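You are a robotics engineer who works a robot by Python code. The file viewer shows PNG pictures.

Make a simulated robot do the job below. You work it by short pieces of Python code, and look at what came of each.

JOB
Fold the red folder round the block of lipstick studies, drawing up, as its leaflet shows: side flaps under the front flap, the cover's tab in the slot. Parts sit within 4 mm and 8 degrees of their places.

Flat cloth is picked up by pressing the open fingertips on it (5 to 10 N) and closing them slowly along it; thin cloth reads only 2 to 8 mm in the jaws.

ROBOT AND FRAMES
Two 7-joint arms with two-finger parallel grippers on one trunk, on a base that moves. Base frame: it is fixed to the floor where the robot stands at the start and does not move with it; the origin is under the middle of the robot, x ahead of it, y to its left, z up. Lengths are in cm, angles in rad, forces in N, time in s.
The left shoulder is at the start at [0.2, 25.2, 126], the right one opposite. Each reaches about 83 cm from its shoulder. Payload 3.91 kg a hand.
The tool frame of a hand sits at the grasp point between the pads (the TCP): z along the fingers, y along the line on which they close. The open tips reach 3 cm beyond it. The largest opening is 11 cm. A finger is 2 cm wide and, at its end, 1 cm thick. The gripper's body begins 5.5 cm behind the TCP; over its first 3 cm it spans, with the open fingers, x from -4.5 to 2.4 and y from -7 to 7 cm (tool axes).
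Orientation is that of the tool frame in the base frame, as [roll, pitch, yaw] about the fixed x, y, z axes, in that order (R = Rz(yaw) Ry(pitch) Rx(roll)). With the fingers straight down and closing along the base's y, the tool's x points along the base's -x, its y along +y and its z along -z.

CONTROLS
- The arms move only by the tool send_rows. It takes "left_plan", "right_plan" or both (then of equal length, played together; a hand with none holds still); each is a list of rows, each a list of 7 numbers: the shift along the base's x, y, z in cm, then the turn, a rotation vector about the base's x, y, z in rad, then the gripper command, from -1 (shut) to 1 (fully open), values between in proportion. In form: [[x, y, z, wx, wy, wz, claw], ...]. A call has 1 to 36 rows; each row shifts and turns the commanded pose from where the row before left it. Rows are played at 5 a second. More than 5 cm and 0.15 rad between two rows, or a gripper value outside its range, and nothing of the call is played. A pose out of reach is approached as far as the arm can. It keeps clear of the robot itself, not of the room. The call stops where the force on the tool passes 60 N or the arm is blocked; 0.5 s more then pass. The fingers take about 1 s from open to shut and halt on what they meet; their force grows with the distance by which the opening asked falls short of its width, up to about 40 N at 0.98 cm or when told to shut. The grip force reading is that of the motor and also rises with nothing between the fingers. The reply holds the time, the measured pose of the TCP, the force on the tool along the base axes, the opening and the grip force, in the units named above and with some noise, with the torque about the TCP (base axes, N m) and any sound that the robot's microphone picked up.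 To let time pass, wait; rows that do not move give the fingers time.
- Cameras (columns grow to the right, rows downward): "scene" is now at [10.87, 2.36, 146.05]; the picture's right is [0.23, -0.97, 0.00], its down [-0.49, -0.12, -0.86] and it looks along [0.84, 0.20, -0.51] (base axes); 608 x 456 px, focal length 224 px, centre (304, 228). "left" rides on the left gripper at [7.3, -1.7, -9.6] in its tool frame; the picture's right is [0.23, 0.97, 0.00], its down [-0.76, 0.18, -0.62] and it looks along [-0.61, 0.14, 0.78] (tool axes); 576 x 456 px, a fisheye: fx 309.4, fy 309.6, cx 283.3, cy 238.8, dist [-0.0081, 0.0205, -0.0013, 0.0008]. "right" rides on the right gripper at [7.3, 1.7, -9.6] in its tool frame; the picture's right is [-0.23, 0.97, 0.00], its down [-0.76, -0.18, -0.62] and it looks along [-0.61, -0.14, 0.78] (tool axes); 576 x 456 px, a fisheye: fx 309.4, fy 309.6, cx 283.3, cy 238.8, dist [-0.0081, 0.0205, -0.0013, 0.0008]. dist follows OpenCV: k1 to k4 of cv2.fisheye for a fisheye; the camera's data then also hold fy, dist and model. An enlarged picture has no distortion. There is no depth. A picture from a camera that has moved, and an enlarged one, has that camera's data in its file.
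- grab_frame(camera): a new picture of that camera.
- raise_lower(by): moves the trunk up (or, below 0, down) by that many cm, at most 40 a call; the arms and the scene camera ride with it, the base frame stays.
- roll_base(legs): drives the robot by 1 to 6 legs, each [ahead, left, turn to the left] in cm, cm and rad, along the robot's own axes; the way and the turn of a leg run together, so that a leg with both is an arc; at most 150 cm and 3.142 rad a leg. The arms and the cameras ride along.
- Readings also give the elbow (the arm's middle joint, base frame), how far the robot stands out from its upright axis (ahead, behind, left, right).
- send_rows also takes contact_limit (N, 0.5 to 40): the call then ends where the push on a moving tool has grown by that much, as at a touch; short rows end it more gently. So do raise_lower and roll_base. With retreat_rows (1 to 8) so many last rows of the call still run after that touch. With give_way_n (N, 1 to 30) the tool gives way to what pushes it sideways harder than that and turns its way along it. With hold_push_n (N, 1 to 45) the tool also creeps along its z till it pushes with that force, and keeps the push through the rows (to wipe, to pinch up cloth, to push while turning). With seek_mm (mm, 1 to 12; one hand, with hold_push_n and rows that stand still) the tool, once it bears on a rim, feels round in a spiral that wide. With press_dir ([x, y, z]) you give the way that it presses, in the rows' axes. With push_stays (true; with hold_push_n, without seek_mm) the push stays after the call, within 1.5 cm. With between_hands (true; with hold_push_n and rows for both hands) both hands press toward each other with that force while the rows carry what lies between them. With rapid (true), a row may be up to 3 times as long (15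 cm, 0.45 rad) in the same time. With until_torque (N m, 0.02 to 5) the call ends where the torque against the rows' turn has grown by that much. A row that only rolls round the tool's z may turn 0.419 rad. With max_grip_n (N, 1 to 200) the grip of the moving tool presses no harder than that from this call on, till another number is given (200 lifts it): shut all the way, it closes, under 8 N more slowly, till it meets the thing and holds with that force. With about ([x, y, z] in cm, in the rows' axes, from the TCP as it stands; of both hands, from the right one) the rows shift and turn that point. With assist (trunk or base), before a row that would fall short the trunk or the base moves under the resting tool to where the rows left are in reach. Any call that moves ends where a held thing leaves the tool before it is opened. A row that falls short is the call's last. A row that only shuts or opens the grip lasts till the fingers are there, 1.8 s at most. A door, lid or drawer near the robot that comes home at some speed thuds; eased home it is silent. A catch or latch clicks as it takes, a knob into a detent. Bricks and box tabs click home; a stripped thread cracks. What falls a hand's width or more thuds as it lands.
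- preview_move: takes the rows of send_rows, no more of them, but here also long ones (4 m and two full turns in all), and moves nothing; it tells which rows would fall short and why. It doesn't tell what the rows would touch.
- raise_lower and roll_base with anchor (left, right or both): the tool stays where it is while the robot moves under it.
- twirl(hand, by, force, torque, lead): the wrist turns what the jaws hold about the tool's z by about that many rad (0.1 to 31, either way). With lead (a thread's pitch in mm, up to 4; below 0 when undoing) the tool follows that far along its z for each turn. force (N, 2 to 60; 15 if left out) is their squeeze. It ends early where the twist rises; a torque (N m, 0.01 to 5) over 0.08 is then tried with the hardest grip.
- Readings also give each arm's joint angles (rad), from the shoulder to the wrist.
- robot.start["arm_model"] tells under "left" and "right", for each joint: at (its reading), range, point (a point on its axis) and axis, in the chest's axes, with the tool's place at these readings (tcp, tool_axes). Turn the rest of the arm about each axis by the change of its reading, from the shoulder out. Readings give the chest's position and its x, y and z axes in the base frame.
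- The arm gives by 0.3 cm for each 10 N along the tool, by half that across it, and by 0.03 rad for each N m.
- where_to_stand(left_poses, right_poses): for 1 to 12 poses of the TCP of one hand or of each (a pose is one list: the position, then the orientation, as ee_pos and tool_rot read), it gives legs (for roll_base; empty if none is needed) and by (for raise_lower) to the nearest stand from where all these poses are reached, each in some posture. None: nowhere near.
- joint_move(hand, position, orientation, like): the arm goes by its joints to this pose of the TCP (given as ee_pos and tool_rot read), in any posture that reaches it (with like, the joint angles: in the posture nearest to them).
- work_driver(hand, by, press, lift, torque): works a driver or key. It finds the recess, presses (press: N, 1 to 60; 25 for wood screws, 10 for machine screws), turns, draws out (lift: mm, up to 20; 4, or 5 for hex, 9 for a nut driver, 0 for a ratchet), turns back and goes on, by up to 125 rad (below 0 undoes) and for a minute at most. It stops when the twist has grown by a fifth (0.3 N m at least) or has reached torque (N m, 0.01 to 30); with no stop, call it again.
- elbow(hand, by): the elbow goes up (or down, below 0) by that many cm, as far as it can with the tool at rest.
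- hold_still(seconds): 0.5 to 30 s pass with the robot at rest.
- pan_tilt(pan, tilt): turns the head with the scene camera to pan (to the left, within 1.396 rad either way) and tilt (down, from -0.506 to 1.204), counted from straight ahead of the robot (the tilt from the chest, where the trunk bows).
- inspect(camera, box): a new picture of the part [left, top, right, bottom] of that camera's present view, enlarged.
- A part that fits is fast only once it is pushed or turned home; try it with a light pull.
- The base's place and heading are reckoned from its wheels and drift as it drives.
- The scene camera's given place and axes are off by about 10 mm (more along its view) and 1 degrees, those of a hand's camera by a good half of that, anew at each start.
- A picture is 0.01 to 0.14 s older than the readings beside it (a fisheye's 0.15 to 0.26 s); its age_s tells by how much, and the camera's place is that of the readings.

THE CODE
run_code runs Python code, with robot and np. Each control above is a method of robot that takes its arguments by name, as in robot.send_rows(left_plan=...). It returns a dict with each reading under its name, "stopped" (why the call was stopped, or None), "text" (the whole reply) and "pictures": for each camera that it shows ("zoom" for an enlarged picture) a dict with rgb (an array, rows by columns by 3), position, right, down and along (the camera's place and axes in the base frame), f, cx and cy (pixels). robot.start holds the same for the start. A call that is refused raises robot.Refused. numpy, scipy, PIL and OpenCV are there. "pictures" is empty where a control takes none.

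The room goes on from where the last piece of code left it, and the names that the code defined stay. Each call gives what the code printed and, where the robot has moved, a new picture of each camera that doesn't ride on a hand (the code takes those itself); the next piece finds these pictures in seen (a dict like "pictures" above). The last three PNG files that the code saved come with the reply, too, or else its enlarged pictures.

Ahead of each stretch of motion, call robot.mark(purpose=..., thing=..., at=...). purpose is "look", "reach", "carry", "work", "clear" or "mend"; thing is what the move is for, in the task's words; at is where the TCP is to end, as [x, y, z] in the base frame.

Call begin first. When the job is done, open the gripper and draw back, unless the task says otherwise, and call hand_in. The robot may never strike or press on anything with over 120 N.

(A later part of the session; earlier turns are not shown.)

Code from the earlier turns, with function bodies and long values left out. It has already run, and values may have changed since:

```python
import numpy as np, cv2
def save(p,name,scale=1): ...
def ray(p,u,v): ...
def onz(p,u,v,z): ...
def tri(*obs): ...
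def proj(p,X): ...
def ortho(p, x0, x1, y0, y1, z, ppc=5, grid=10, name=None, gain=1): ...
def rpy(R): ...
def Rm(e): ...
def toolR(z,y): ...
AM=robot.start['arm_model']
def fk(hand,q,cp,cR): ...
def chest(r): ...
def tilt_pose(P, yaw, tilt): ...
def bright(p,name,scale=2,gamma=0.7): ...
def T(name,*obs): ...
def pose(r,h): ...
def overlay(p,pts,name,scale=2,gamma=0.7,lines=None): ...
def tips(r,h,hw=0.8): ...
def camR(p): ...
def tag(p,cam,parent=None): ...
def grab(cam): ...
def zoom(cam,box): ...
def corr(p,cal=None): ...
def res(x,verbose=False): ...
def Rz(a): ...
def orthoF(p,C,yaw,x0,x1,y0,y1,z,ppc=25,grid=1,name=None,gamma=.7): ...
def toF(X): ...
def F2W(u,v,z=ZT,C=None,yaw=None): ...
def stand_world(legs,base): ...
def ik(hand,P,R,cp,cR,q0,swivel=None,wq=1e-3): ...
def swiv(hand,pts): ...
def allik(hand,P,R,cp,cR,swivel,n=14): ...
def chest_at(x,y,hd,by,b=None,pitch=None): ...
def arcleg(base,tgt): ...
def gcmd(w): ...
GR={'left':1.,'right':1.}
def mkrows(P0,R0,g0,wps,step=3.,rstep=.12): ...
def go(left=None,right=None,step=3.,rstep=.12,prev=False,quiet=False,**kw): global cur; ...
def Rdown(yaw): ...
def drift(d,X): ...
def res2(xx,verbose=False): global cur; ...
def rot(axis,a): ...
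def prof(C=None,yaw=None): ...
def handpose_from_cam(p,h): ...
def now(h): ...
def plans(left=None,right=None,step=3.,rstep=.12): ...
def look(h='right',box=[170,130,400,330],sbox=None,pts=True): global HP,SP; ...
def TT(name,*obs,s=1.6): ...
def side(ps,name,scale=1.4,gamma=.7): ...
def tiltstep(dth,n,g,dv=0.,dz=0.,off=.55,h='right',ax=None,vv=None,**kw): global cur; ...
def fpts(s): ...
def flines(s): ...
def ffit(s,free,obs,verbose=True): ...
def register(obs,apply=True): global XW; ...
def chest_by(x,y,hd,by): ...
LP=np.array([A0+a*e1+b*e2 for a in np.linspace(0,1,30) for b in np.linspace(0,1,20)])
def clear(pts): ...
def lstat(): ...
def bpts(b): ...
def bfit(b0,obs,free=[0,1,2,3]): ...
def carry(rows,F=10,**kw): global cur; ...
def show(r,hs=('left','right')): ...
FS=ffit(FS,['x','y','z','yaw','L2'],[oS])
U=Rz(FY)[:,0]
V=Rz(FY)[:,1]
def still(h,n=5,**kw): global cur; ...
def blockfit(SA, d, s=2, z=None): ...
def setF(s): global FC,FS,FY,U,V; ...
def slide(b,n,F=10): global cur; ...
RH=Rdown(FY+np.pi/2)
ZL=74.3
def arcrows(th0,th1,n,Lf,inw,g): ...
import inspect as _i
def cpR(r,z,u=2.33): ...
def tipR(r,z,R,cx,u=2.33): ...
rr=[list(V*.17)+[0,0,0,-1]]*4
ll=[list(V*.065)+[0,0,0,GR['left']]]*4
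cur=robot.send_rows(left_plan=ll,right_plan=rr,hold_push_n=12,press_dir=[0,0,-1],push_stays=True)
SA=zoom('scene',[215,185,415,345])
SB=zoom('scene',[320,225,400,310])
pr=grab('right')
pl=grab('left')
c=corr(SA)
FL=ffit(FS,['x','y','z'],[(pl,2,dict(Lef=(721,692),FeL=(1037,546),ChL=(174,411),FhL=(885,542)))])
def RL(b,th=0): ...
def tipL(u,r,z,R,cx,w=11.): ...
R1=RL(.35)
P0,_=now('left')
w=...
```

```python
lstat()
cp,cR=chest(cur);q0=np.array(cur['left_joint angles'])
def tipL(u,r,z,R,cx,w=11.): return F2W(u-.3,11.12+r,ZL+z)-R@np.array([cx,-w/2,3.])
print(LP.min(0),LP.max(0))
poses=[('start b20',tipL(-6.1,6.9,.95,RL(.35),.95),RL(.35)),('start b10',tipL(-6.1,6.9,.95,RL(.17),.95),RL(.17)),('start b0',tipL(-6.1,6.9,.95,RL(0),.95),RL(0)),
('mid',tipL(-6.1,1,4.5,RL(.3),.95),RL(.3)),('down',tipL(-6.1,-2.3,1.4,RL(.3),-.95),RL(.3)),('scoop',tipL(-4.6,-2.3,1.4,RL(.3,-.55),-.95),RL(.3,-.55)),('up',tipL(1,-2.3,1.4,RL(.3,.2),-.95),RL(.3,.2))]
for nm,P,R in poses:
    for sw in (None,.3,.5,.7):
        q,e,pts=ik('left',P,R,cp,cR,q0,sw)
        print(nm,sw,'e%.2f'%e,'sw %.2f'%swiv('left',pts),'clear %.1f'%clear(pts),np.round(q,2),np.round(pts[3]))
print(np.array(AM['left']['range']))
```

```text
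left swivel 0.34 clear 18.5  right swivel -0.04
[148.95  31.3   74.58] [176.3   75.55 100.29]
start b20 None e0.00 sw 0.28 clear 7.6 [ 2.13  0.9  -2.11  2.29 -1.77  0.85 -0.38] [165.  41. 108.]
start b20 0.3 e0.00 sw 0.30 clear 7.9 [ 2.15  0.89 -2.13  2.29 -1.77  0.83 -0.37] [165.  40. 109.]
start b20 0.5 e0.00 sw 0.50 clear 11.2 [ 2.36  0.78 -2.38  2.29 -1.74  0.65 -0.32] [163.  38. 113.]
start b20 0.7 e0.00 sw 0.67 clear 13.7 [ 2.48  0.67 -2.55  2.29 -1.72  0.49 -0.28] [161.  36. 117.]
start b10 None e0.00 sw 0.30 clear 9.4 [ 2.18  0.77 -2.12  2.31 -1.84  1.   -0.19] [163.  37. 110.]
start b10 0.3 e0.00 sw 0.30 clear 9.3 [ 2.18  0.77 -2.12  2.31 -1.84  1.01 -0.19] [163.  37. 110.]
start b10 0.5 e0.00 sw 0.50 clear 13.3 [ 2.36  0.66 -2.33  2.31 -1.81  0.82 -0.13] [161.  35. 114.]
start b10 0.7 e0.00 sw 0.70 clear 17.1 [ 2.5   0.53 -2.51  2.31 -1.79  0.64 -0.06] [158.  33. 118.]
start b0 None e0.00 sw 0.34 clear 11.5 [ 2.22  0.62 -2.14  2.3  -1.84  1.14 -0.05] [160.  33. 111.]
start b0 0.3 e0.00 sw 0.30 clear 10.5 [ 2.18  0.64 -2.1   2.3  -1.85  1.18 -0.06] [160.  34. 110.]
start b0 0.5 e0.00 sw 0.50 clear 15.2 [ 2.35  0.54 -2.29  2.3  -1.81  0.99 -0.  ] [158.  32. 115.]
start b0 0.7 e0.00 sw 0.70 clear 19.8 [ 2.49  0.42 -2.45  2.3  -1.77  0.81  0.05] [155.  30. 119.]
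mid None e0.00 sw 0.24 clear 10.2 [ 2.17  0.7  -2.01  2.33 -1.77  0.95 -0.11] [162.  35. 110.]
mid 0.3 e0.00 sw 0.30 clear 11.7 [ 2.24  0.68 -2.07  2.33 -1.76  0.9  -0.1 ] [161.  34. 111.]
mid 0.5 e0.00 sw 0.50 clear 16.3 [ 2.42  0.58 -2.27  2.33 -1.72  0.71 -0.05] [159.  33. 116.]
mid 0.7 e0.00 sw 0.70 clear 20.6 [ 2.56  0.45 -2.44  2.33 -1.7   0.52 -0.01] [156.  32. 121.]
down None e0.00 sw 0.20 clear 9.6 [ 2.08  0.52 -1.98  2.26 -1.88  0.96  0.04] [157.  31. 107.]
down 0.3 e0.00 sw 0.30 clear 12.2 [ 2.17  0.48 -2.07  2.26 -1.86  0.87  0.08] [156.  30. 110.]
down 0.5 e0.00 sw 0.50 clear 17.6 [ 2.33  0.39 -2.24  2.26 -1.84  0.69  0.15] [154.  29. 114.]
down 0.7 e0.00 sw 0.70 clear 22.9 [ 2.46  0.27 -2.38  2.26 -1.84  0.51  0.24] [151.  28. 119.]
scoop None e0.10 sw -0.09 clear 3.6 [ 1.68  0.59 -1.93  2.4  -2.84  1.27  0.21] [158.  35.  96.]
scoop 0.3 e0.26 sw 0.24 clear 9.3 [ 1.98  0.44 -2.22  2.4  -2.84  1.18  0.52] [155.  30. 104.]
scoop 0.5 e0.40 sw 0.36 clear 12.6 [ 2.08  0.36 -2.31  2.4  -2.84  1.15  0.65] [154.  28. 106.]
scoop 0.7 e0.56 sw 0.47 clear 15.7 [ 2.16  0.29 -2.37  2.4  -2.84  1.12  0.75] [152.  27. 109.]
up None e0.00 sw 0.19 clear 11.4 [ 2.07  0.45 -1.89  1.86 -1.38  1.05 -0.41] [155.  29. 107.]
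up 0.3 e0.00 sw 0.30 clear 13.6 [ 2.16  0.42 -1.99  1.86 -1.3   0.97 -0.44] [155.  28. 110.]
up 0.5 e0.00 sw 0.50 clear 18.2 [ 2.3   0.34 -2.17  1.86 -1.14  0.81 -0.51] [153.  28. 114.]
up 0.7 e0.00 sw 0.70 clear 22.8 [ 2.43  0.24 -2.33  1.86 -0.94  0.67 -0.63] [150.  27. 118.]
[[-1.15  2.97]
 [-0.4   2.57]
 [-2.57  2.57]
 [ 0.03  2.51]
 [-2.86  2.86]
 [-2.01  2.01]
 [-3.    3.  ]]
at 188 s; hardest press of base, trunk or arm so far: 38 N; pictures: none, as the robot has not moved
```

```python
lim=np.array(AM['left']['range'])
def marg(q): return np.min(np.minimum(q-lim[:,0],lim[:,1]-q))
for sh in ([0,0,0],[0,8,0],[-6,8,0]):
  print('shift',sh)
  for b in (.0,.15,.3):
    for th in (-.25,-.35,-.45,-.55):
        R=RL(b,th);P=tipL(-5,-2.3,1.4,R,-.95);o=[]
        for sw in (.35,.55):
            q,e,pts=ik('left',P,R,cp+sh,cR,q0,sw)
            o.append('sw %.2f e%.2f cl %.1f m %.2f q2 %.2f q4 %.2f q5 %.2f q6 %.2f'%(swiv('left',pts),e,clear(pts),marg(q),q[1],q[3],q[4],q[5]))
        print(' ',b,th,' | '.join(o))
```

```text
shift [0, 0, 0]
  0.0 -0.25 sw 0.35 e0.00 cl 19.2 m 0.25 q2 0.21 q4 2.27 q5 -2.13 q6 1.22 | sw 0.55 e0.00 cl 24.1 m 0.25 q2 0.11 q4 2.27 q5 -2.10 q6 1.06
  0.0 -0.35 sw 0.35 e0.00 cl 19.5 m 0.21 q2 0.18 q4 2.30 q5 -2.28 q6 1.28 | sw 0.55 e0.00 cl 24.4 m 0.21 q2 0.07 q4 2.30 q5 -2.25 q6 1.14
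  0.0 -0.45 sw 0.35 e0.00 cl 20.0 m 0.19 q2 0.14 q4 2.32 q5 -2.41 q6 1.36 | sw 0.55 e0.00 cl 24.8 m 0.19 q2 0.03 q4 2.32 q5 -2.39 q6 1.24
  0.0 -0.55 sw 0.35 e0.00 cl 20.5 m 0.18 q2 0.11 q4 2.33 q5 -2.54 q6 1.45 | sw 0.55 e0.00 cl 25.3 m 0.18 q2 -0.01 q4 2.33 q5 -2.50 q6 1.34
  0.15 -0.25 sw 0.35 e0.00 cl 15.9 m 0.19 q2 0.32 q4 2.32 q5 -2.24 q6 1.07 | sw 0.55 e0.00 cl 21.3 m 0.19 q2 0.22 q4 2.32 q5 -2.25 q6 0.93
  0.15 -0.35 sw 0.35 e0.00 cl 15.9 m 0.16 q2 0.30 q4 2.35 q5 -2.41 q6 1.15 | sw 0.55 e0.00 cl 21.3 m 0.16 q2 0.19 q4 2.35 q5 -2.43 q6 1.02
  0.15 -0.45 sw 0.35 e0.00 cl 16.1 m 0.14 q2 0.27 q4 2.38 q5 -2.57 q6 1.23 | sw 0.55 e0.00 cl 21.5 m 0.14 q2 0.15 q4 2.38 q5 -2.58 q6 1.13
  0.15 -0.55 sw 0.35 e0.00 cl 16.5 m 0.13 q2 0.23 q4 2.39 q5 -2.72 q6 1.33 | sw 0.55 e0.00 cl 21.8 m 0.13 q2 0.11 q4 2.39 q5 -2.71 q6 1.25
  0.3 -0.25 sw 0.35 e0.00 cl 12.7 m 0.16 q2 0.44 q4 2.35 q5 -2.35 q6 0.91 | sw 0.55 e0.00 cl 18.2 m 0.16 q2 0.33 q4 2.35 q5 -2.41 q6 0.78
  0.3 -0.35 sw 0.35 e0.00 cl 12.3 m 0.13 q2 0.42 q4 2.38 q5 -2.55 q6 0.99 | sw 0.55 e0.00 cl 17.9 m 0.13 q2 0.30 q4 2.38 q5 -2.61 q6 0.88
  0.3 -0.45 sw 0.35 e0.00 cl 12.1 m 0.11 q2 0.40 q4 2.40 q5 -2.72 q6 1.07 | sw 0.55 e0.00 cl 17.7 m 0.09 q2 0.28 q4 2.40 q5 -2.77 q6 1.00
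  0.3 -0.55 sw 0.26 e0.37 cl 10.1 m 0.02 q2 0.42 q4 2.41 q5 -2.84 q6 1.18 | sw 0.38 e0.51 cl 13.3 m 0.02 q2 0.35 q4 2.41 q5 -2.84 q6 1.15
shift [0, 8, 0]
  0.0 -0.25 sw 0.35 e0.00 cl 18.0 m 0.50 q2 0.22 q4 2.01 q5 -2.01 q6 1.14 | sw 0.55 e0.00 cl 22.6 m 0.36 q2 0.13 q4 2.01 q5 -1.95 q6 0.98
  0.0 -0.35 sw 0.35 e0.00 cl 17.9 m 0.45 q2 0.21 q4 2.06 q5 -2.17 q6 1.17 | sw 0.55 e0.00 cl 22.5 m 0.33 q2 0.11 q4 2.06 q5 -2.12 q6 1.02
  0.0 -0.45 sw 0.35 e0.00 cl 17.7 m 0.42 q2 0.19 q4 2.09 q5 -2.32 q6 1.22 | sw 0.55 e0.00 cl 22.4 m 0.30 q2 0.10 q4 2.09 q5 -2.28 q6 1.09
  0.0 -0.55 sw 0.35 e0.00 cl 17.6 m 0.39 q2 0.17 q4 2.12 q5 -2.47 q6 1.29 | sw 0.55 e0.00 cl 22.3 m 0.27 q2 0.07 q4 2.12 q5 -2.43 q6 1.17
  0.15 -0.25 sw 0.35 e0.00 cl 15.8 m 0.45 q2 0.32 q4 2.06 q5 -2.06 q6 0.98 | sw 0.55 e0.00 cl 20.5 m 0.33 q2 0.22 q4 2.06 q5 -2.03 q6 0.82
  0.15 -0.35 sw 0.35 e0.00 cl 15.5 m 0.40 q2 0.31 q4 2.11 q5 -2.25 q6 1.01 | sw 0.55 e0.00 cl 20.1 m 0.30 q2 0.21 q4 2.11 q5 -2.24 q6 0.87
  0.15 -0.45 sw 0.35 e0.00 cl 15.2 m 0.37 q2 0.30 q4 2.14 q5 -2.43 q6 1.07 | sw 0.55 e0.00 cl 19.8 m 0.27 q2 0.20 q4 2.14 q5 -2.43 q6 0.95
  0.15 -0.55 sw 0.35 e0.00 cl 14.9 m 0.27 q2 0.28 q4 2.17 q5 -2.59 q6 1.13 | sw 0.55 e0.00 cl 19.5 m 0.24 q2 0.18 q4 2.17 q5 -2.59 q6 1.04
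  0.3 -0.25 sw 0.35 e0.00 cl 13.9 m 0.42 q2 0.41 q4 2.09 q5 -2.11 q6 0.81 | sw 0.55 e0.00 cl 18.5 m 0.29 q2 0.32 q4 2.09 q5 -2.12 q6 0.66
  0.3 -0.35 sw 0.35 e0.00 cl 13.5 m 0.38 q2 0.41 q4 2.13 q5 -2.32 q6 0.84 | sw 0.55 e0.00 cl 18.0 m 0.27 q2 0.31 q4 2.13 q5 -2.37 q6 0.71
  0.3 -0.45 sw 0.35 e0.00 cl 13.0 m 0.34 q2 0.41 q4 2.17 q5 -2.53 q6 0.89 | sw 0.55 e0.00 cl 17.4 m 0.24 q2 0.30 q4 2.17 q5 -2.58 q6 0.79
  0.3 -0.55 sw 0.35 e0.00 cl 12.6 m 0.15 q2 0.40 q4 2.19 q5 -2.71 q6 0.96 | sw 0.55 e0.00 cl 16.8 m 0.10 q2 0.28 q4 2.19 q5 -2.76 q6 0.89
shift [-6, 8, 0]
  0.0 -0.25 sw 0.35 e0.00 cl 19.1 m 0.43 q2 0.40 q4 2.08 q5 -2.04 q6 1.11 | sw 0.55 e0.00 cl 23.4 m 0.31 q2 0.31 q4 2.08 q5 -2.00 q6 0.95
  0.0 -0.35 sw 0.35 e0.00 cl 18.7 m 0.38 q2 0.40 q4 2.13 q5 -2.22 q6 1.14 | sw 0.55 e0.00 cl 23.0 m 0.28 q2 0.30 q4 2.13 q5 -2.19 q6 0.99
  0.0 -0.45 sw 0.35 e0.00 cl 18.3 m 0.35 q2 0.39 q4 2.16 q5 -2.39 q6 1.18 | sw 0.55 e0.00 cl 22.6 m 0.26 q2 0.29 q4 2.16 q5 -2.37 q6 1.05
  0.0 -0.55 sw 0.35 e0.00 cl 18.0 m 0.31 q2 0.38 q4 2.19 q5 -2.55 q6 1.24 | sw 0.55 e0.00 cl 22.3 m 0.23 q2 0.27 q4 2.19 q5 -2.53 q6 1.13
  0.15 -0.25 sw 0.35 e0.00 cl 17.4 m 0.40 q2 0.50 q4 2.11 q5 -2.07 q6 0.95 | sw 0.55 e0.00 cl 21.6 m 0.28 q2 0.40 q4 2.11 q5 -2.05 q6 0.79
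  0.15 -0.35 sw 0.35 e0.00 cl 16.9 m 0.35 q2 0.51 q4 2.16 q5 -2.27 q6 0.97 | sw 0.55 e0.00 cl 21.1 m 0.25 q2 0.40 q4 2.16 q5 -2.28 q6 0.83
  0.15 -0.45 sw 0.35 e0.00 cl 16.4 m 0.32 q2 0.50 q4 2.19 q5 -2.46 q6 1.01 | sw 0.55 e0.00 cl 20.5 m 0.23 q2 0.39 q4 2.19 q5 -2.49 q6 0.89
  0.15 -0.55 sw 0.35 e0.00 cl 15.9 m 0.21 q2 0.50 q4 2.22 q5 -2.65 q6 1.06 | sw 0.55 e0.00 cl 19.9 m 0.19 q2 0.38 q4 2.22 q5 -2.67 q6 0.97
  0.3 -0.25 sw 0.35 e0.00 cl 15.8 m 0.40 q2 0.60 q4 2.12 q5 -2.06 q6 0.77 | sw 0.55 e0.00 cl 20.0 m 0.25 q2 0.50 q4 2.12 q5 -2.08 q6 0.61
  0.3 -0.35 sw 0.35 e0.00 cl 15.3 m 0.35 q2 0.61 q4 2.16 q5 -2.29 q6 0.78 | sw 0.55 e0.00 cl 19.3 m 0.22 q2 0.50 q4 2.16 q5 -2.36 q6 0.65
  0.3 -0.45 sw 0.35 e0.00 cl 14.7 m 0.31 q2 0.61 q4 2.20 q5 -2.52 q6 0.81 | sw 0.55 e0.00 cl 18.6 m 0.20 q2 0.50 q4 2.20 q5 -2.60 q6 0.71
  0.3 -0.55 sw 0.35 e0.00 cl 14.1 m 0.13 q2 0.61 q4 2.22 q5 -2.73 q6 0.86 | sw 0.55 e0.00 cl 17.8 m 0.05 q2 0.49 q4 2.22 q5 -2.81 q6 0.79
at 188 s; hardest press of base, trunk or arm so far: 38 N; pictures: none, as the robot has not moved
```

```python
robot.mark(purpose='work',thing='right side flap',at=list(map(float,now('right')[0])))
still('right',3,hold_push_n=21,press_dir=[0,0,-1],push_stays=True)
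R1=RL(.35)
Pend=tipL(-6.1,6.8,.75,R1,.95)
robot.mark(purpose='reach',thing='left side flap',at=list(map(float,Pend)))
P0,_=now('left')
go(left=[(P0+[0,0,1.0],RH,GR['left'],1),(P0+[0,0,2.6]+V*2-U*2.5,RL(.06),gcmd(9.5),2)])
cur=robot.elbow(hand='left',by=6);show(cur);lstat()
SA=zoom('scene',[215,185,415,345]); bright(SA,'a.png',2)
```

```text
t 189.3 stopped None base [109.3, 56.23, -1.298] chest [110.91, 50.9, 110.08] 0.53
  right [107.53   9.81  78.38] [-3.14, 0.259, -3.055] F [-5.2, 2.0, 22.4] T [0.06, 0.22, 0.02] w 0.02 g 31.5 elb [72.43, 13.5, 101.27] q [ 1.78  0.81 -1.58  2.05  1.3  -1.2  -0.14]
t 191.0 stopped None base [109.3, 56.23, -1.298] chest [110.91, 50.72, 109.97] 0.531
  left [125.74  16.53  79.79] [3.135, -0.054, -3.044] F [0.5, 1.1, -0.2] T [0.03, 0.01, 0.02] w 9.52 g 0.1 elb [153.03, 27.3, 110.38] q [ 2.2   0.36 -2.    1.92 -1.6   1.12 -0.2 ]
t 192.1 stopped None base [109.3, 56.23, -1.298] chest [111.03, 50.99, 110.2] 0.529
  left [125.73  16.56  79.83] [3.137, -0.054, -3.046] F [-0.6, 0.6, 0.4] T [-0.02, 0.01, -0.04] w 9.52 g 0.1 elb [149.52, 26.55, 116.87] q [ 2.4   0.23 -2.24  1.92 -1.44  0.87 -0.21]
  right [107.58   9.66  78.35] [-3.14, 0.261, -3.053] F [-2.5, 2.0, 21.4] T [0.04, 0.14, -0.04] w 0.02 g 30.8 elb [72.58, 13.5, 101.24] q [ 1.77  0.81 -1.58  2.04  1.29 -1.2  -0.14]
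   left swivel 0.62 clear 22.7  right swivel -0.05
at 192 s; hardest press of base, trunk or arm so far: 38 N; pictures: scene, a.png
```

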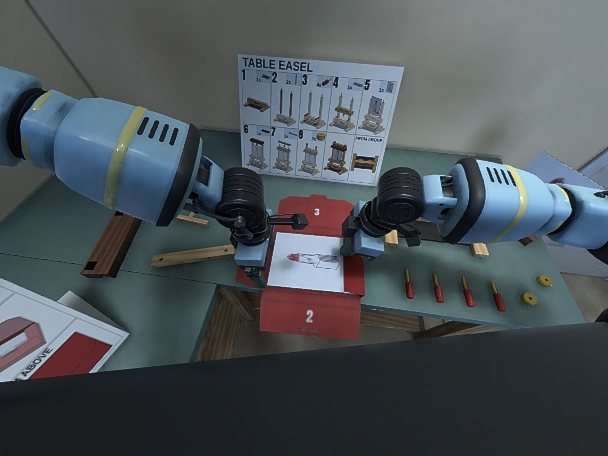

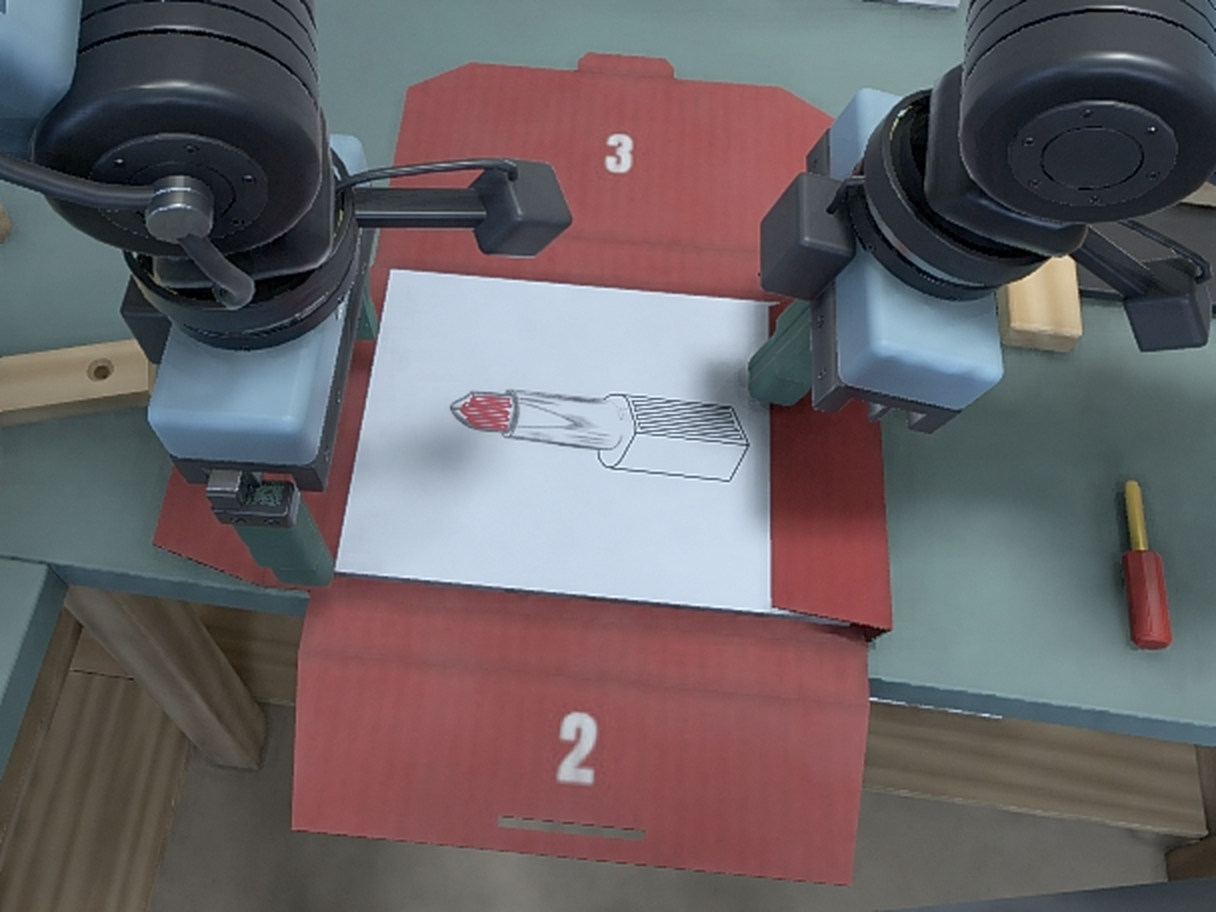

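```python
t=ffit(FS,['x','y','yaw'],[(SA,2,dict(FeL=(292.5,828),FeR=(851,885),FhL=(300,648),FhR=(869,700),CsL=(407,88),CeL=(471,64),CeR=(781,88),nLf=(308,592)))])
b=blockfit(SA,dict(cl=(392,269),fl=(335,571)))
print('folder shift',toF(np.array([t['x'],t['y'],t['z']])))
go(left=[(tipL(-3.9,4.9,3.0,RL(.26),.95),RL(.26),1,3),(tipL(-6.0,6.8,2.4,R1,.95),R1,1,2)]);lstat()
pl=grab('left'); overlay(corr(pl),[],'c.png',scale=2,lines=flines(FL))
SA=zoom('scene',[195,185,395,345]); bright(SA,'a.png',2)
```

```text
{'x': 115.34, 'y': 12.92, 'yaw': -84.8} res [ 2.  0. -2. -2. -2.  0.  2.  2. -1.  2. -2.  1.  1.  1.  1. -3.]
block in folder [ 0.05 -0.16] -0.33 [-0.  1.  0. -0.]
folder shift [0.07 0.01 0.  ]
t 193.6 stopped None base [109.3, 56.24, -1.298] chest [110.99, 50.83, 109.83] 0.534
  left [134.08  26.24  79.2 ] [-3.141, -0.345, -3.047] F [0.4, 0.4, 0.5] T [0.03, -0.01, 0.02] w 10.99 g 0.1 elb [164.87, 39.96, 110.02] q [ 2.24  0.88 -2.16  2.3  -1.72  0.83 -0.36]
   left swivel 0.32 clear 9.2  right swivel -0.05
at 194 s; hardest press of base, trunk or arm so far: 38 N; pictures: scene, c.png, a.png
```

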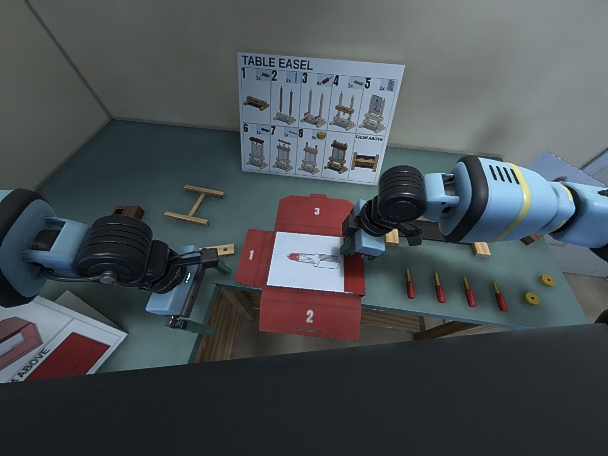

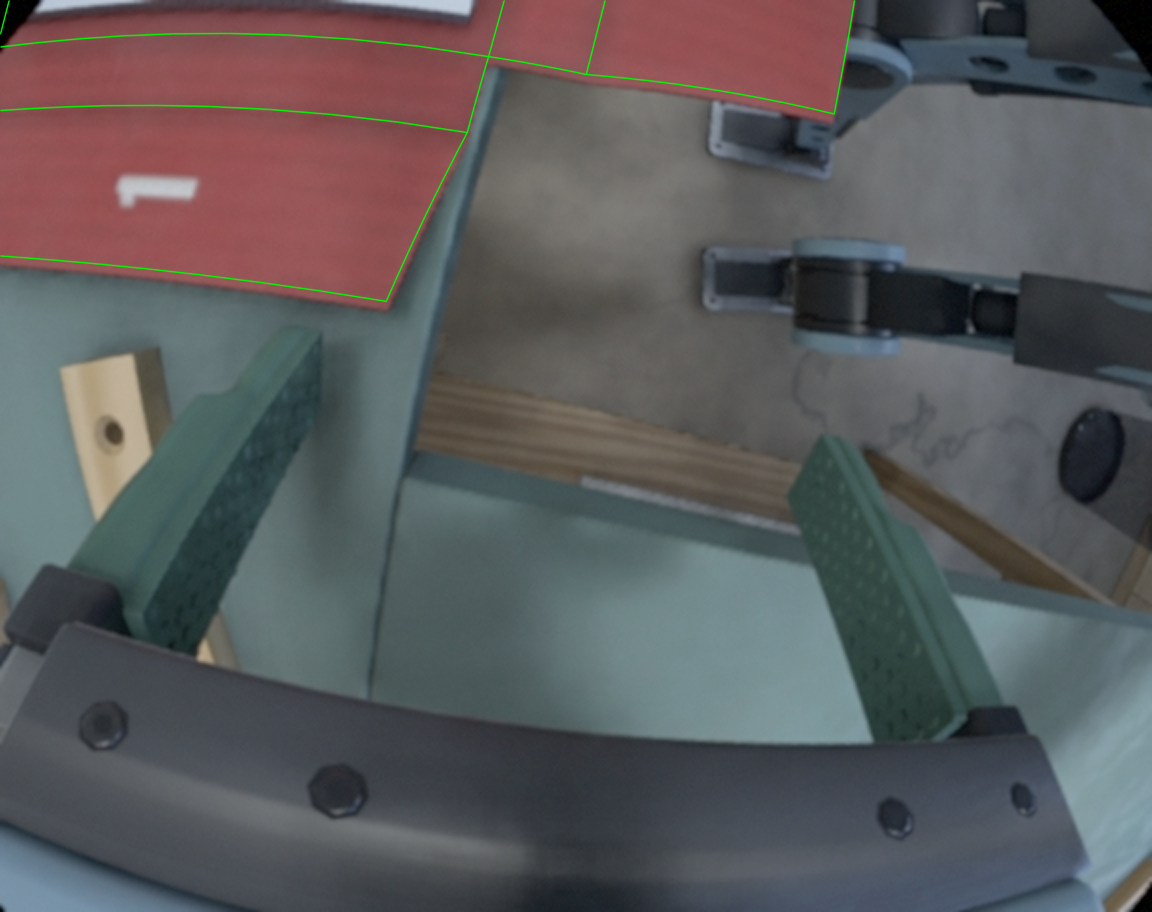

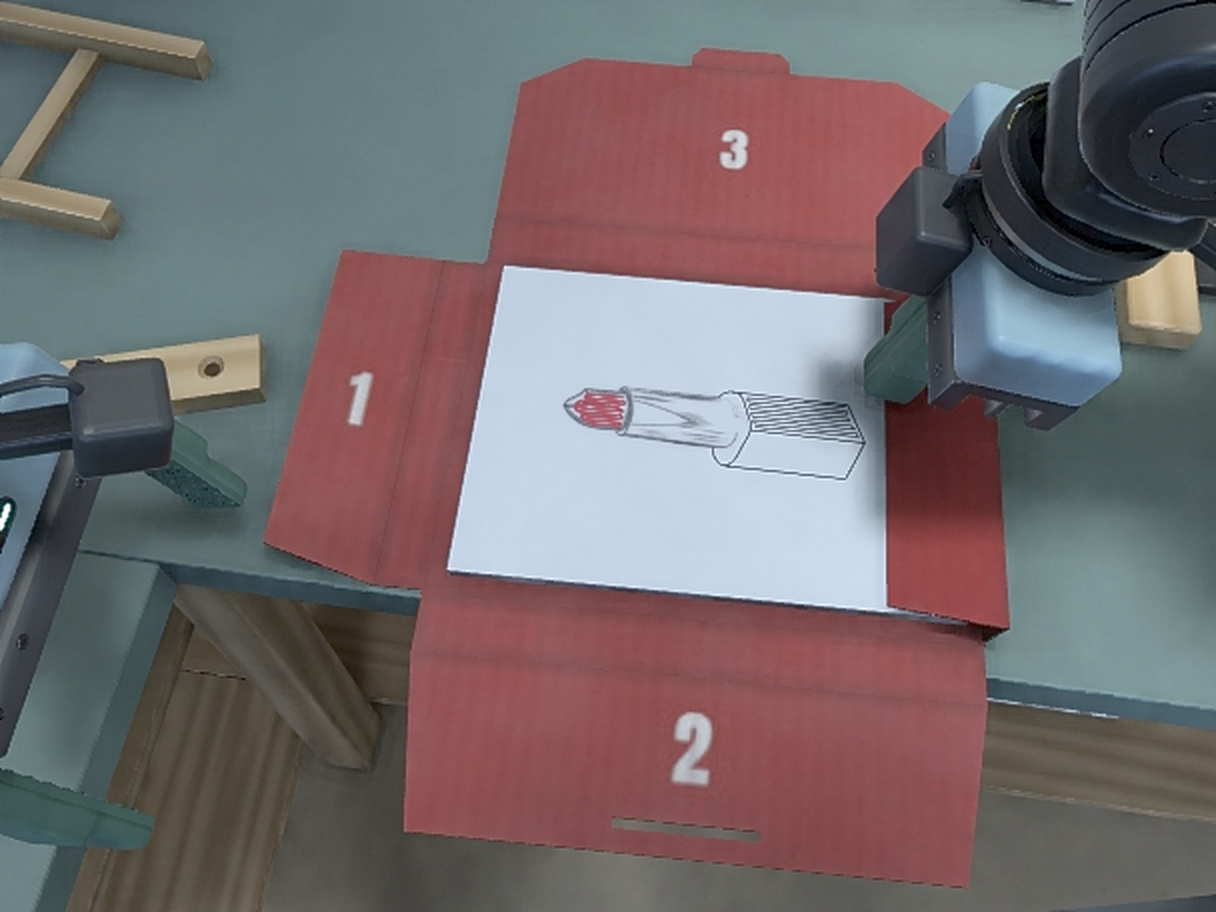

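```python
FL=ffit(FL,['x','y','z'],[(pl,2,dict(Lef=(388,310),FeL=(833,121),nLf=(489,66),Lhf=(466,141)))])
print(toF(np.array([FL['x'],FL['y'],FL['z']])), toF(fpts(FL)['Lef']))
t=ffit(FS,['x','y','yaw','L2'],[(SA,2,dict(FeL=(405,830),FeR=(968,886),FhL=(412,648),FhR=(987,701),CsL=(521,84),CeL=(586,59),CeR=(896,84),nLf=(420,590),Lef=(265,543),Lec=(343,251),nLc=(488,264)))])
P,R=now('left');print('corner I',toF(P+R@[.95,-5.5,3]))
cur=robot.elbow(hand='left',by=5);show(cur,['left']);lstat()
```

```text
{'x': 115.45, 'y': 13.37, 'z': 74.0} res [-1.  0. -0.  1. -1. -1.  1.  0.]
[-0.37  0.17  0.1 ] [-7.22 17.51  1.56]
{'x': 115.29, 'y': 12.91, 'yaw': -84.8, 'L2': 16.3} res [ 2. -0. -0. -0. -1. -0.  3.  2. -0.  1. -2.  1.  3.  1.  2. -2. -2. -1. -2.  0. -3. -2.]
corner I [-6.18 18.    2.75]
t 194.5 stopped None base [109.3, 56.23, -1.298] chest [110.94, 50.81, 109.87] 0.532
  left [134.06  26.26  79.17] [-3.141, -0.345, -3.047] F [0.1, 0.3, -0.8] T [0.01, -0.02, -0.02] w 10.99 g 0.0 elb [163.39, 37.43, 114.62] q [ 2.41  0.77 -2.38  2.3  -1.68  0.65 -0.33]
   left swivel 0.51 clear 12.2  right swivel -0.05
at 195 s; hardest press of base, trunk or arm so far: 38 N; pictures: scene
```

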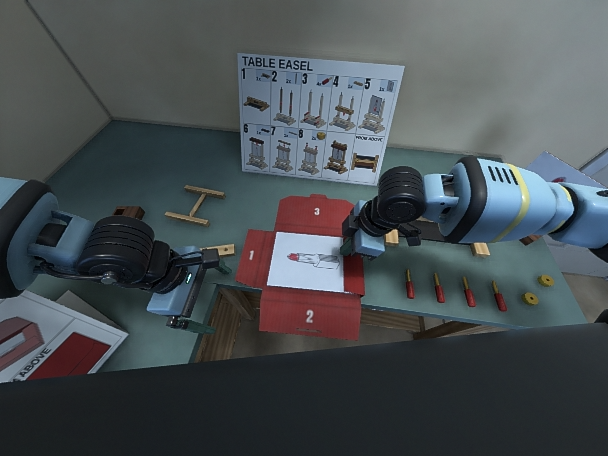

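```python
def tipL(u,r,z,R,cx,w=11.): return F2W(u-.33,11.12+.15+r,ZL+z)-R@np.array([cx,-w/2,3.])
go(left=[(tipL(-6.05,6.65,1.1,R1,.95),R1,1,2),(tipL(-6.05,6.5,.65,R1,.95),R1,1,1)],contact_limit=6);lstat()
if not cur['stopped']:
    robot.mark(purpose='work',thing='left side flap',at=list(map(float,tipL(-6.05,-2.3,1.4,RL(.15),-.95))))
    path=[(6.1,.68,2,.35),(5.75,1.3,2,.35),(5.3,1.9,1,.35),(4.4,2.7,2,.34),(3.4,3.45,2,.32),(2.4,4.05,2,.29),(1.4,4.45,2,.26)]
    go(left=[(tipL(-6.05,r,z,RL(b),.95),RL(b),1,n) for r,z,n,b in path],contact_limit=8);lstat()
pl=grab('left'); bright(pl,'c.png',2)
SA=zoom('scene',[195,185,395,345]); bright(SA,'a.png',2)
```

```text
t 195.7 stopped None base [109.3, 56.23, -1.298] chest [111.02, 50.94, 110.17] 0.529
  left [133.76  26.59  77.3 ] [3.141, -0.352, -3.056] F [0.1, 0.1, -0.5] T [-0.01, 0.02, 0.03] w 10.99 g 0.0 elb [163.75, 38.03, 111.84] q [ 2.29  0.8  -2.31  2.27 -1.75  0.69 -0.33]
   left swivel 0.45 clear 10.3  right swivel -0.04
t 199.2 stopped None base [109.3, 56.23, -1.298] chest [111.12, 50.96, 110.01] 0.53
  left [128.32  26.01  81.41] [3.14, -0.263, -3.038] F [1.5, 0.7, 0.9] T [0.0, -0.07, 0.07] w 10.99 g 0.1 elb [160.53, 33.49, 111.45] q [ 2.25  0.65 -2.08  2.33 -1.75  0.93 -0.07]
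   left swivel 0.31 clear 12.0  right swivel -0.04
at 199 s; hardest press of base, trunk or arm so far: 38 N; pictures: scene, c.png, a.png
```

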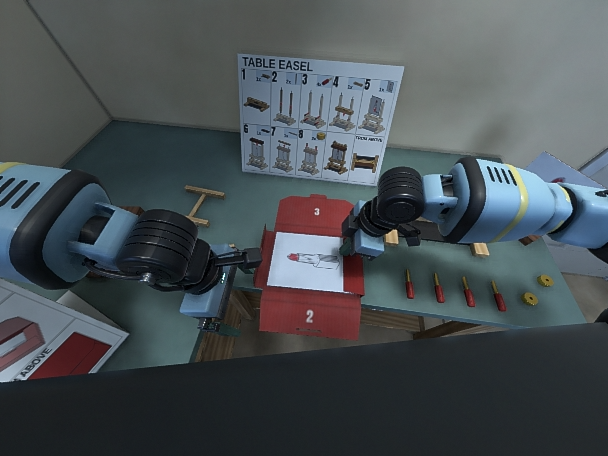

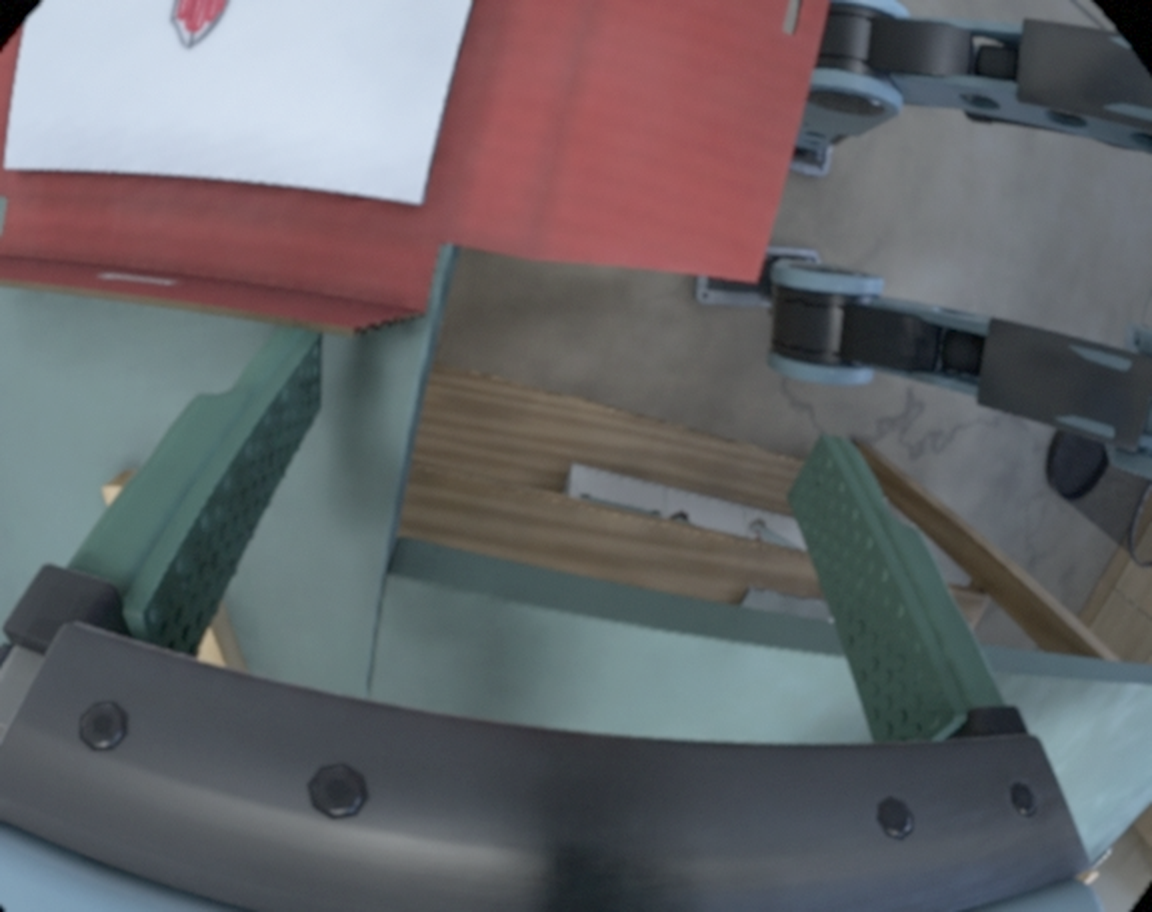

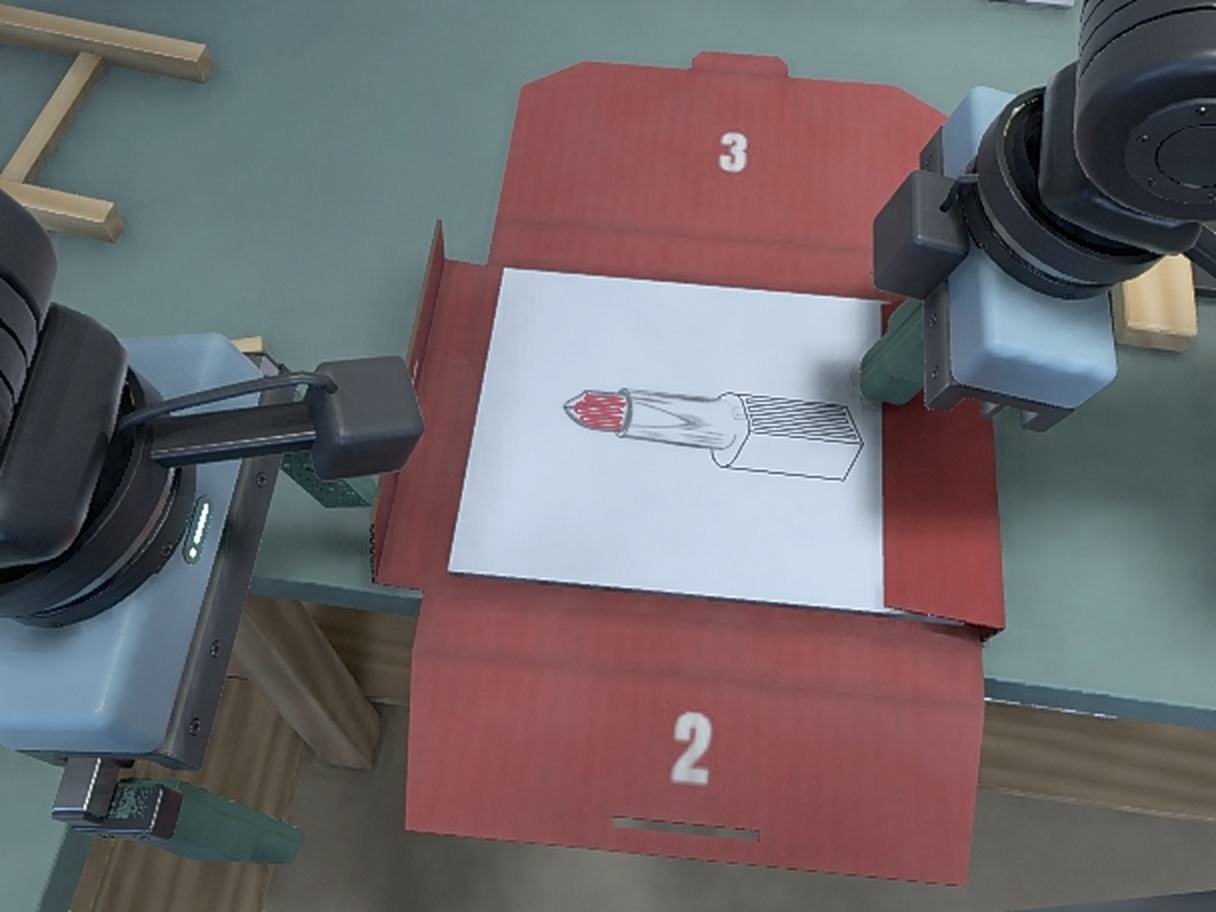

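```python
FLt=dict(FL);FLt['L1']=.2;FLt['L2']=1.5
FLt=ffit(FLt,['x','y','z','L1','L2'],[(pl,2,dict(Lef=(356,329),FeL=(758,282),nLf=(441,244),Lhf=(422,314),FhL=(536,260)))])
o=fpts(FLt);print(toF(np.array([FLt['x'],FLt['y'],FLt['z']])),toF(o['Lef']),toF(o['Lhf']))
t=dict(FS);t['L1']=.2;t['L2']=1.5
t=ffit(t,['x','y','L1','L2'],[(SA,2,dict(FeL=(406,829),FeR=(967,884),nLf=(420,590),Lhf=(373,582),Lec=(441,221),Lhc=(444,259),nLc=(488,265)))])
P,R=now('left');print('corner I',toF(P+R@[.95,-5.5,3]))
z=zoom('left',[100,110,260,230]);bright(z,'b.png',1.5)
```

```text
{'x': 114.99, 'y': 13.21, 'z': 73.87, 'L1': 20.9, 'L2': 73.3} res [-2. -0.  1. -2.  3.  1.  4.  1. -6.  0.]
[-0.25 -0.3  -0.04] [-7.1  12.36  5.13] [-7.88 12.68  0.67]
{'x': 115.31, 'y': 12.93, 'L1': 6.1, 'L2': 92.3} res [ 3.  1. -1.  0.  3. -1. -0. -0.  0. -0. -2.  1. -3. -0.]
corner I [-6.36 12.58  4.75]
at 199 s; hardest press of base, trunk or arm so far: 38 N; pictures: b.png
```

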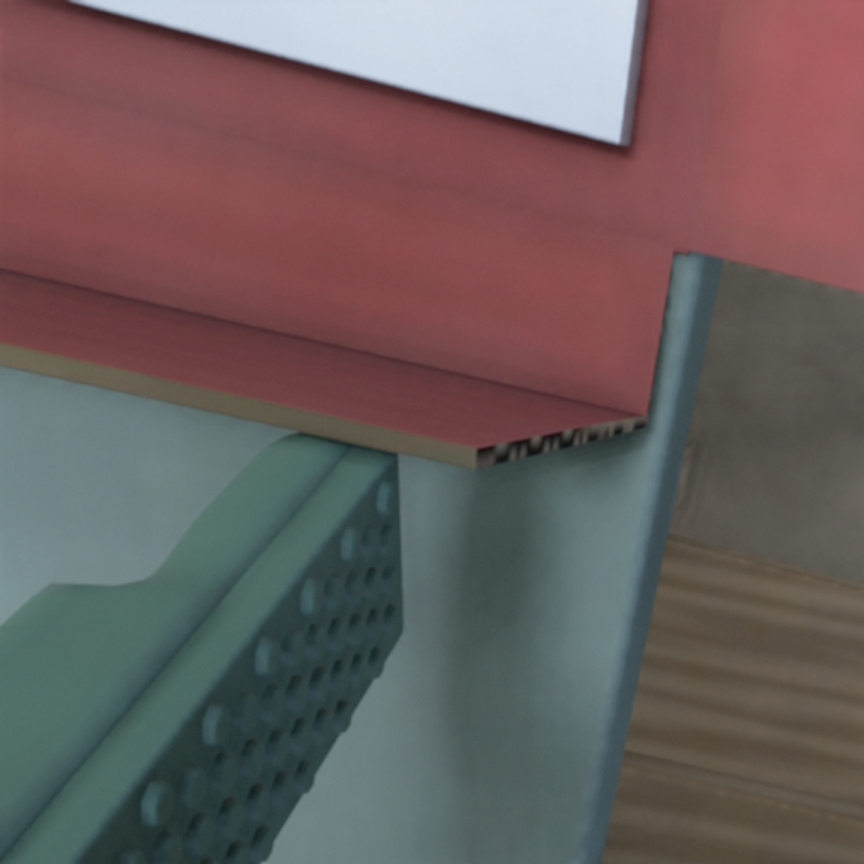

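```python
path=[(1.6,3.8,1,.25),(1.6,3.0,2,.24),(1.0,3.3,2,.22),(0.35,3.6,2,.2)]
go(left=[(tipL(-6.05,r,z,RL(b),.95),RL(b),1,n) for r,z,n,b in path],contact_limit=8);lstat()
pl=grab('left'); bright(pl,'c.png',2)
SA=zoom('scene',[195,185,395,345]); bright(SA,'a.png',2)
```

```text
t 201.1 stopped None base [109.3, 56.23, -1.298] chest [111.12, 50.96, 110.01] 0.53
  left [127.39  25.95  80.78] [3.137, -0.195, -3.051] F [0.9, 0.2, 1.5] T [-0.04, -0.05, 0.02] w 10.99 g 0.0 elb [159.07, 31.61, 111.6] q [ 2.24  0.57 -2.07  2.3  -1.76  0.99 -0.02]
   left swivel 0.32 clear 12.6  right swivel -0.04
at 201 s; hardest press of base, trunk or arm so far: 38 N; pictures: scene, c.png, a.png
```

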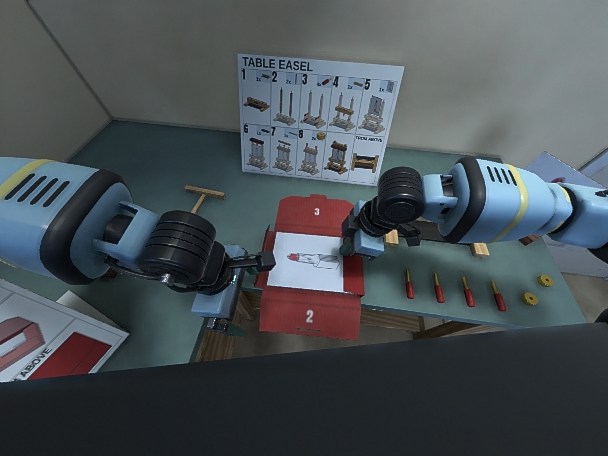

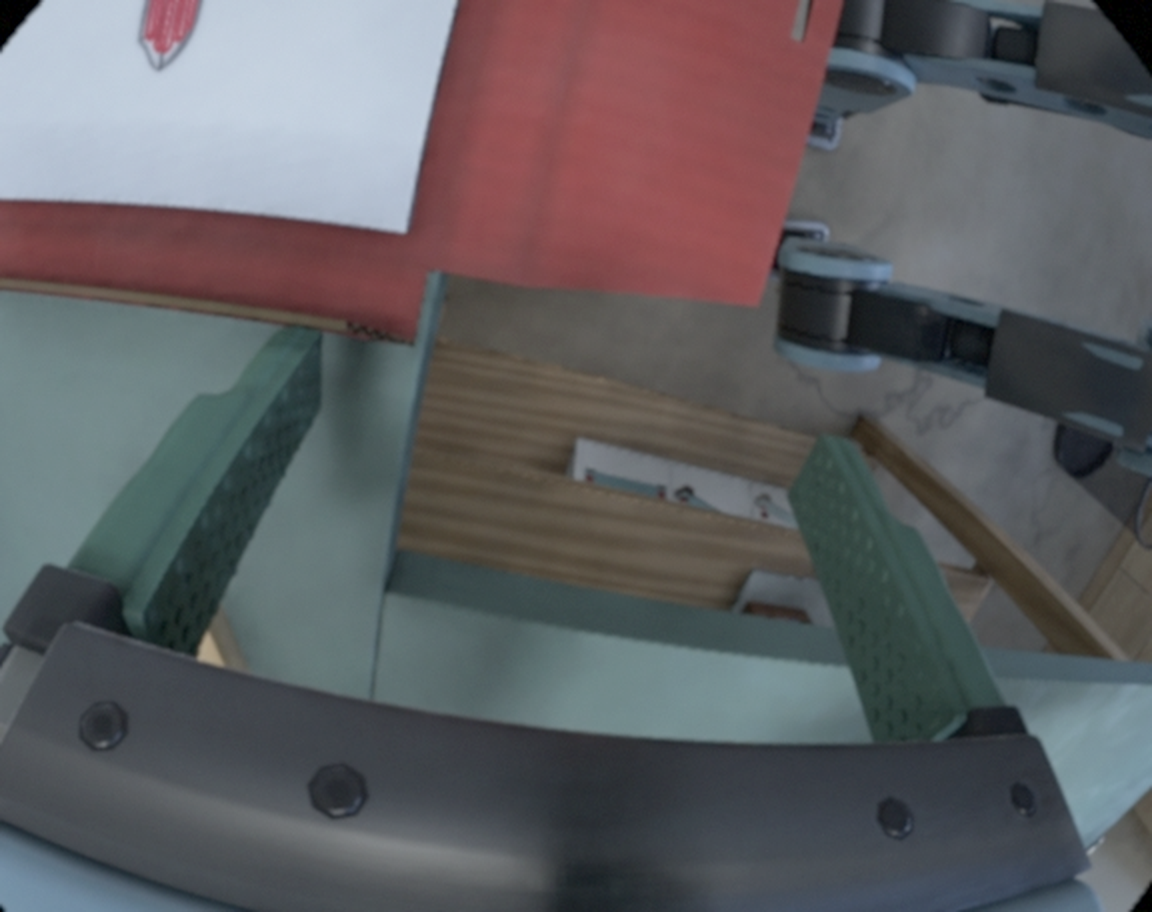

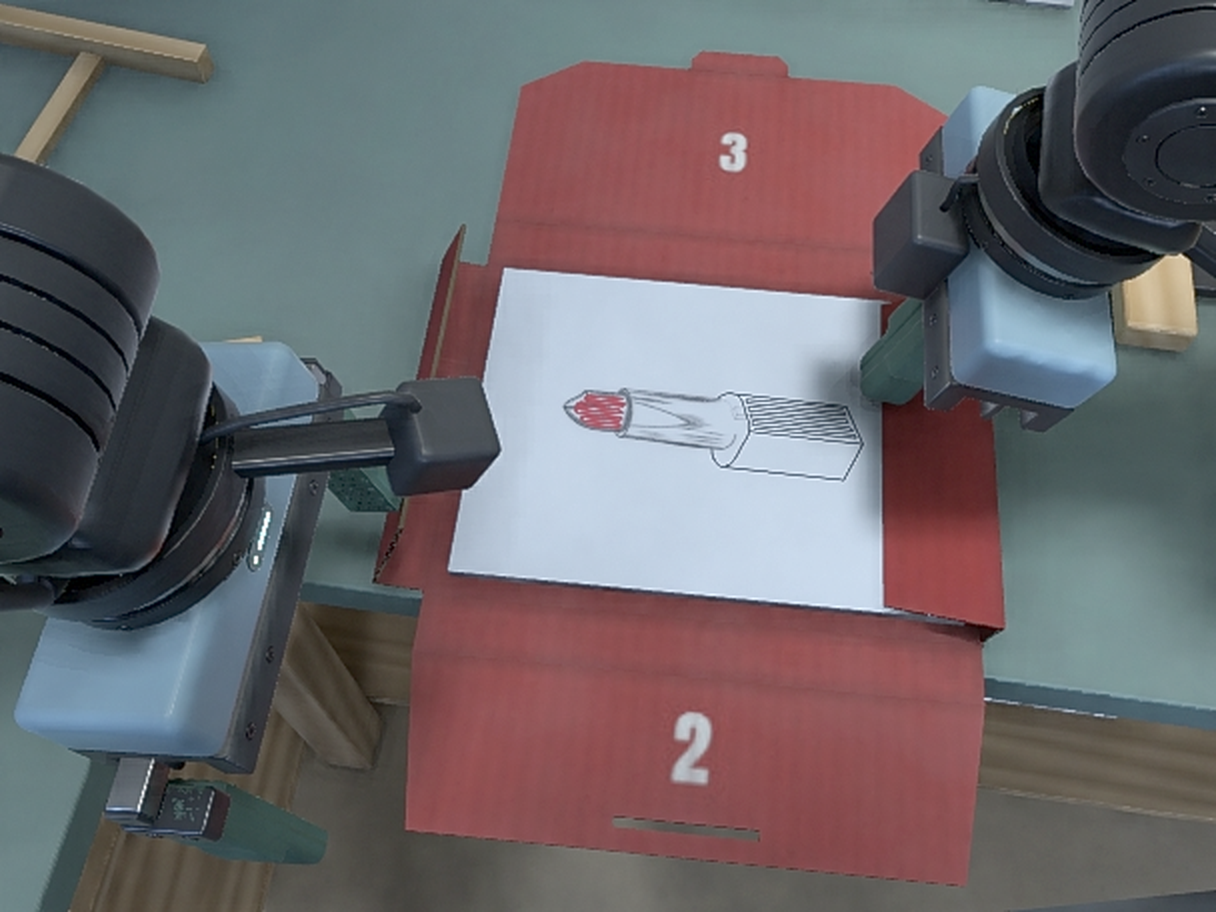

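```python
FLt=ffit(FLt,['x','y','z','L1','L2'],[(pl,2,dict(Lef=(348,322),FeL=(758,304),nLf=(430,271),Lhf=(413,342),FhL=(528,285)))])
o=fpts(FLt);print(toF(np.array([FLt['x'],FLt['y'],FLt['z']])),toF(o['Lef']),toF(o['Lhf']))
t=ffit(t,['x','y','L1','L2'],[(SA,2,dict(FeL=(406,829),FeR=(967,884),nLf=(420,590),Lhf=(375,582),Lec=(465,226),Lef=(402,529),nLc=(488,265)))])
P,R=now('left');print('corner I',toF(P+R@[.95,-5.5,3]))
z=zoom('scene',[248,270,272,292]);bright(z,'b.png',1.5)
z=zoom('left',[100,110,260,230]);bright(z,'a.png',1.5)
print(cur['text'][:300])
```

```text
{'x': 115.1, 'y': 13.16, 'z': 73.85, 'L1': 29.4, 'L2': 80.2} res [-2. -0.  1. -3.  4.  1.  3.  2. -5.  1.]
[-0.19 -0.21 -0.06] [-7.04 11.16  5.13] [-7.82 12.65  0.92]
{'x': 115.31, 'y': 12.93, 'L1': 4.6, 'L2': 107.1} res [ 3.  1. -1.  0.  3. -1. -2.  0. -0.  1.  0. -0. -3. -0.]
corner I [-6.34 11.67  4.23]
t: 201.1
left_ee_pos: [127.39, 25.95, 80.78]
left_tool_rot: [3.137, -0.195, -3.051]
left_contact_force: [0.9, 0.2, 1.5]
left_wrist_torque: [-0.04, -0.05, 0.02]
left_gripper_width: 10.99
left_grasp_force: 0.0
left_joint angles: [2.241, 0.571, -2.068, 2.3, -1.763, 0.986, -0.019]
left_elbow: [159.07, 3
at 201 s; hardest press of base, trunk or arm so far: 38 N; pictures: b.png, a.png
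```

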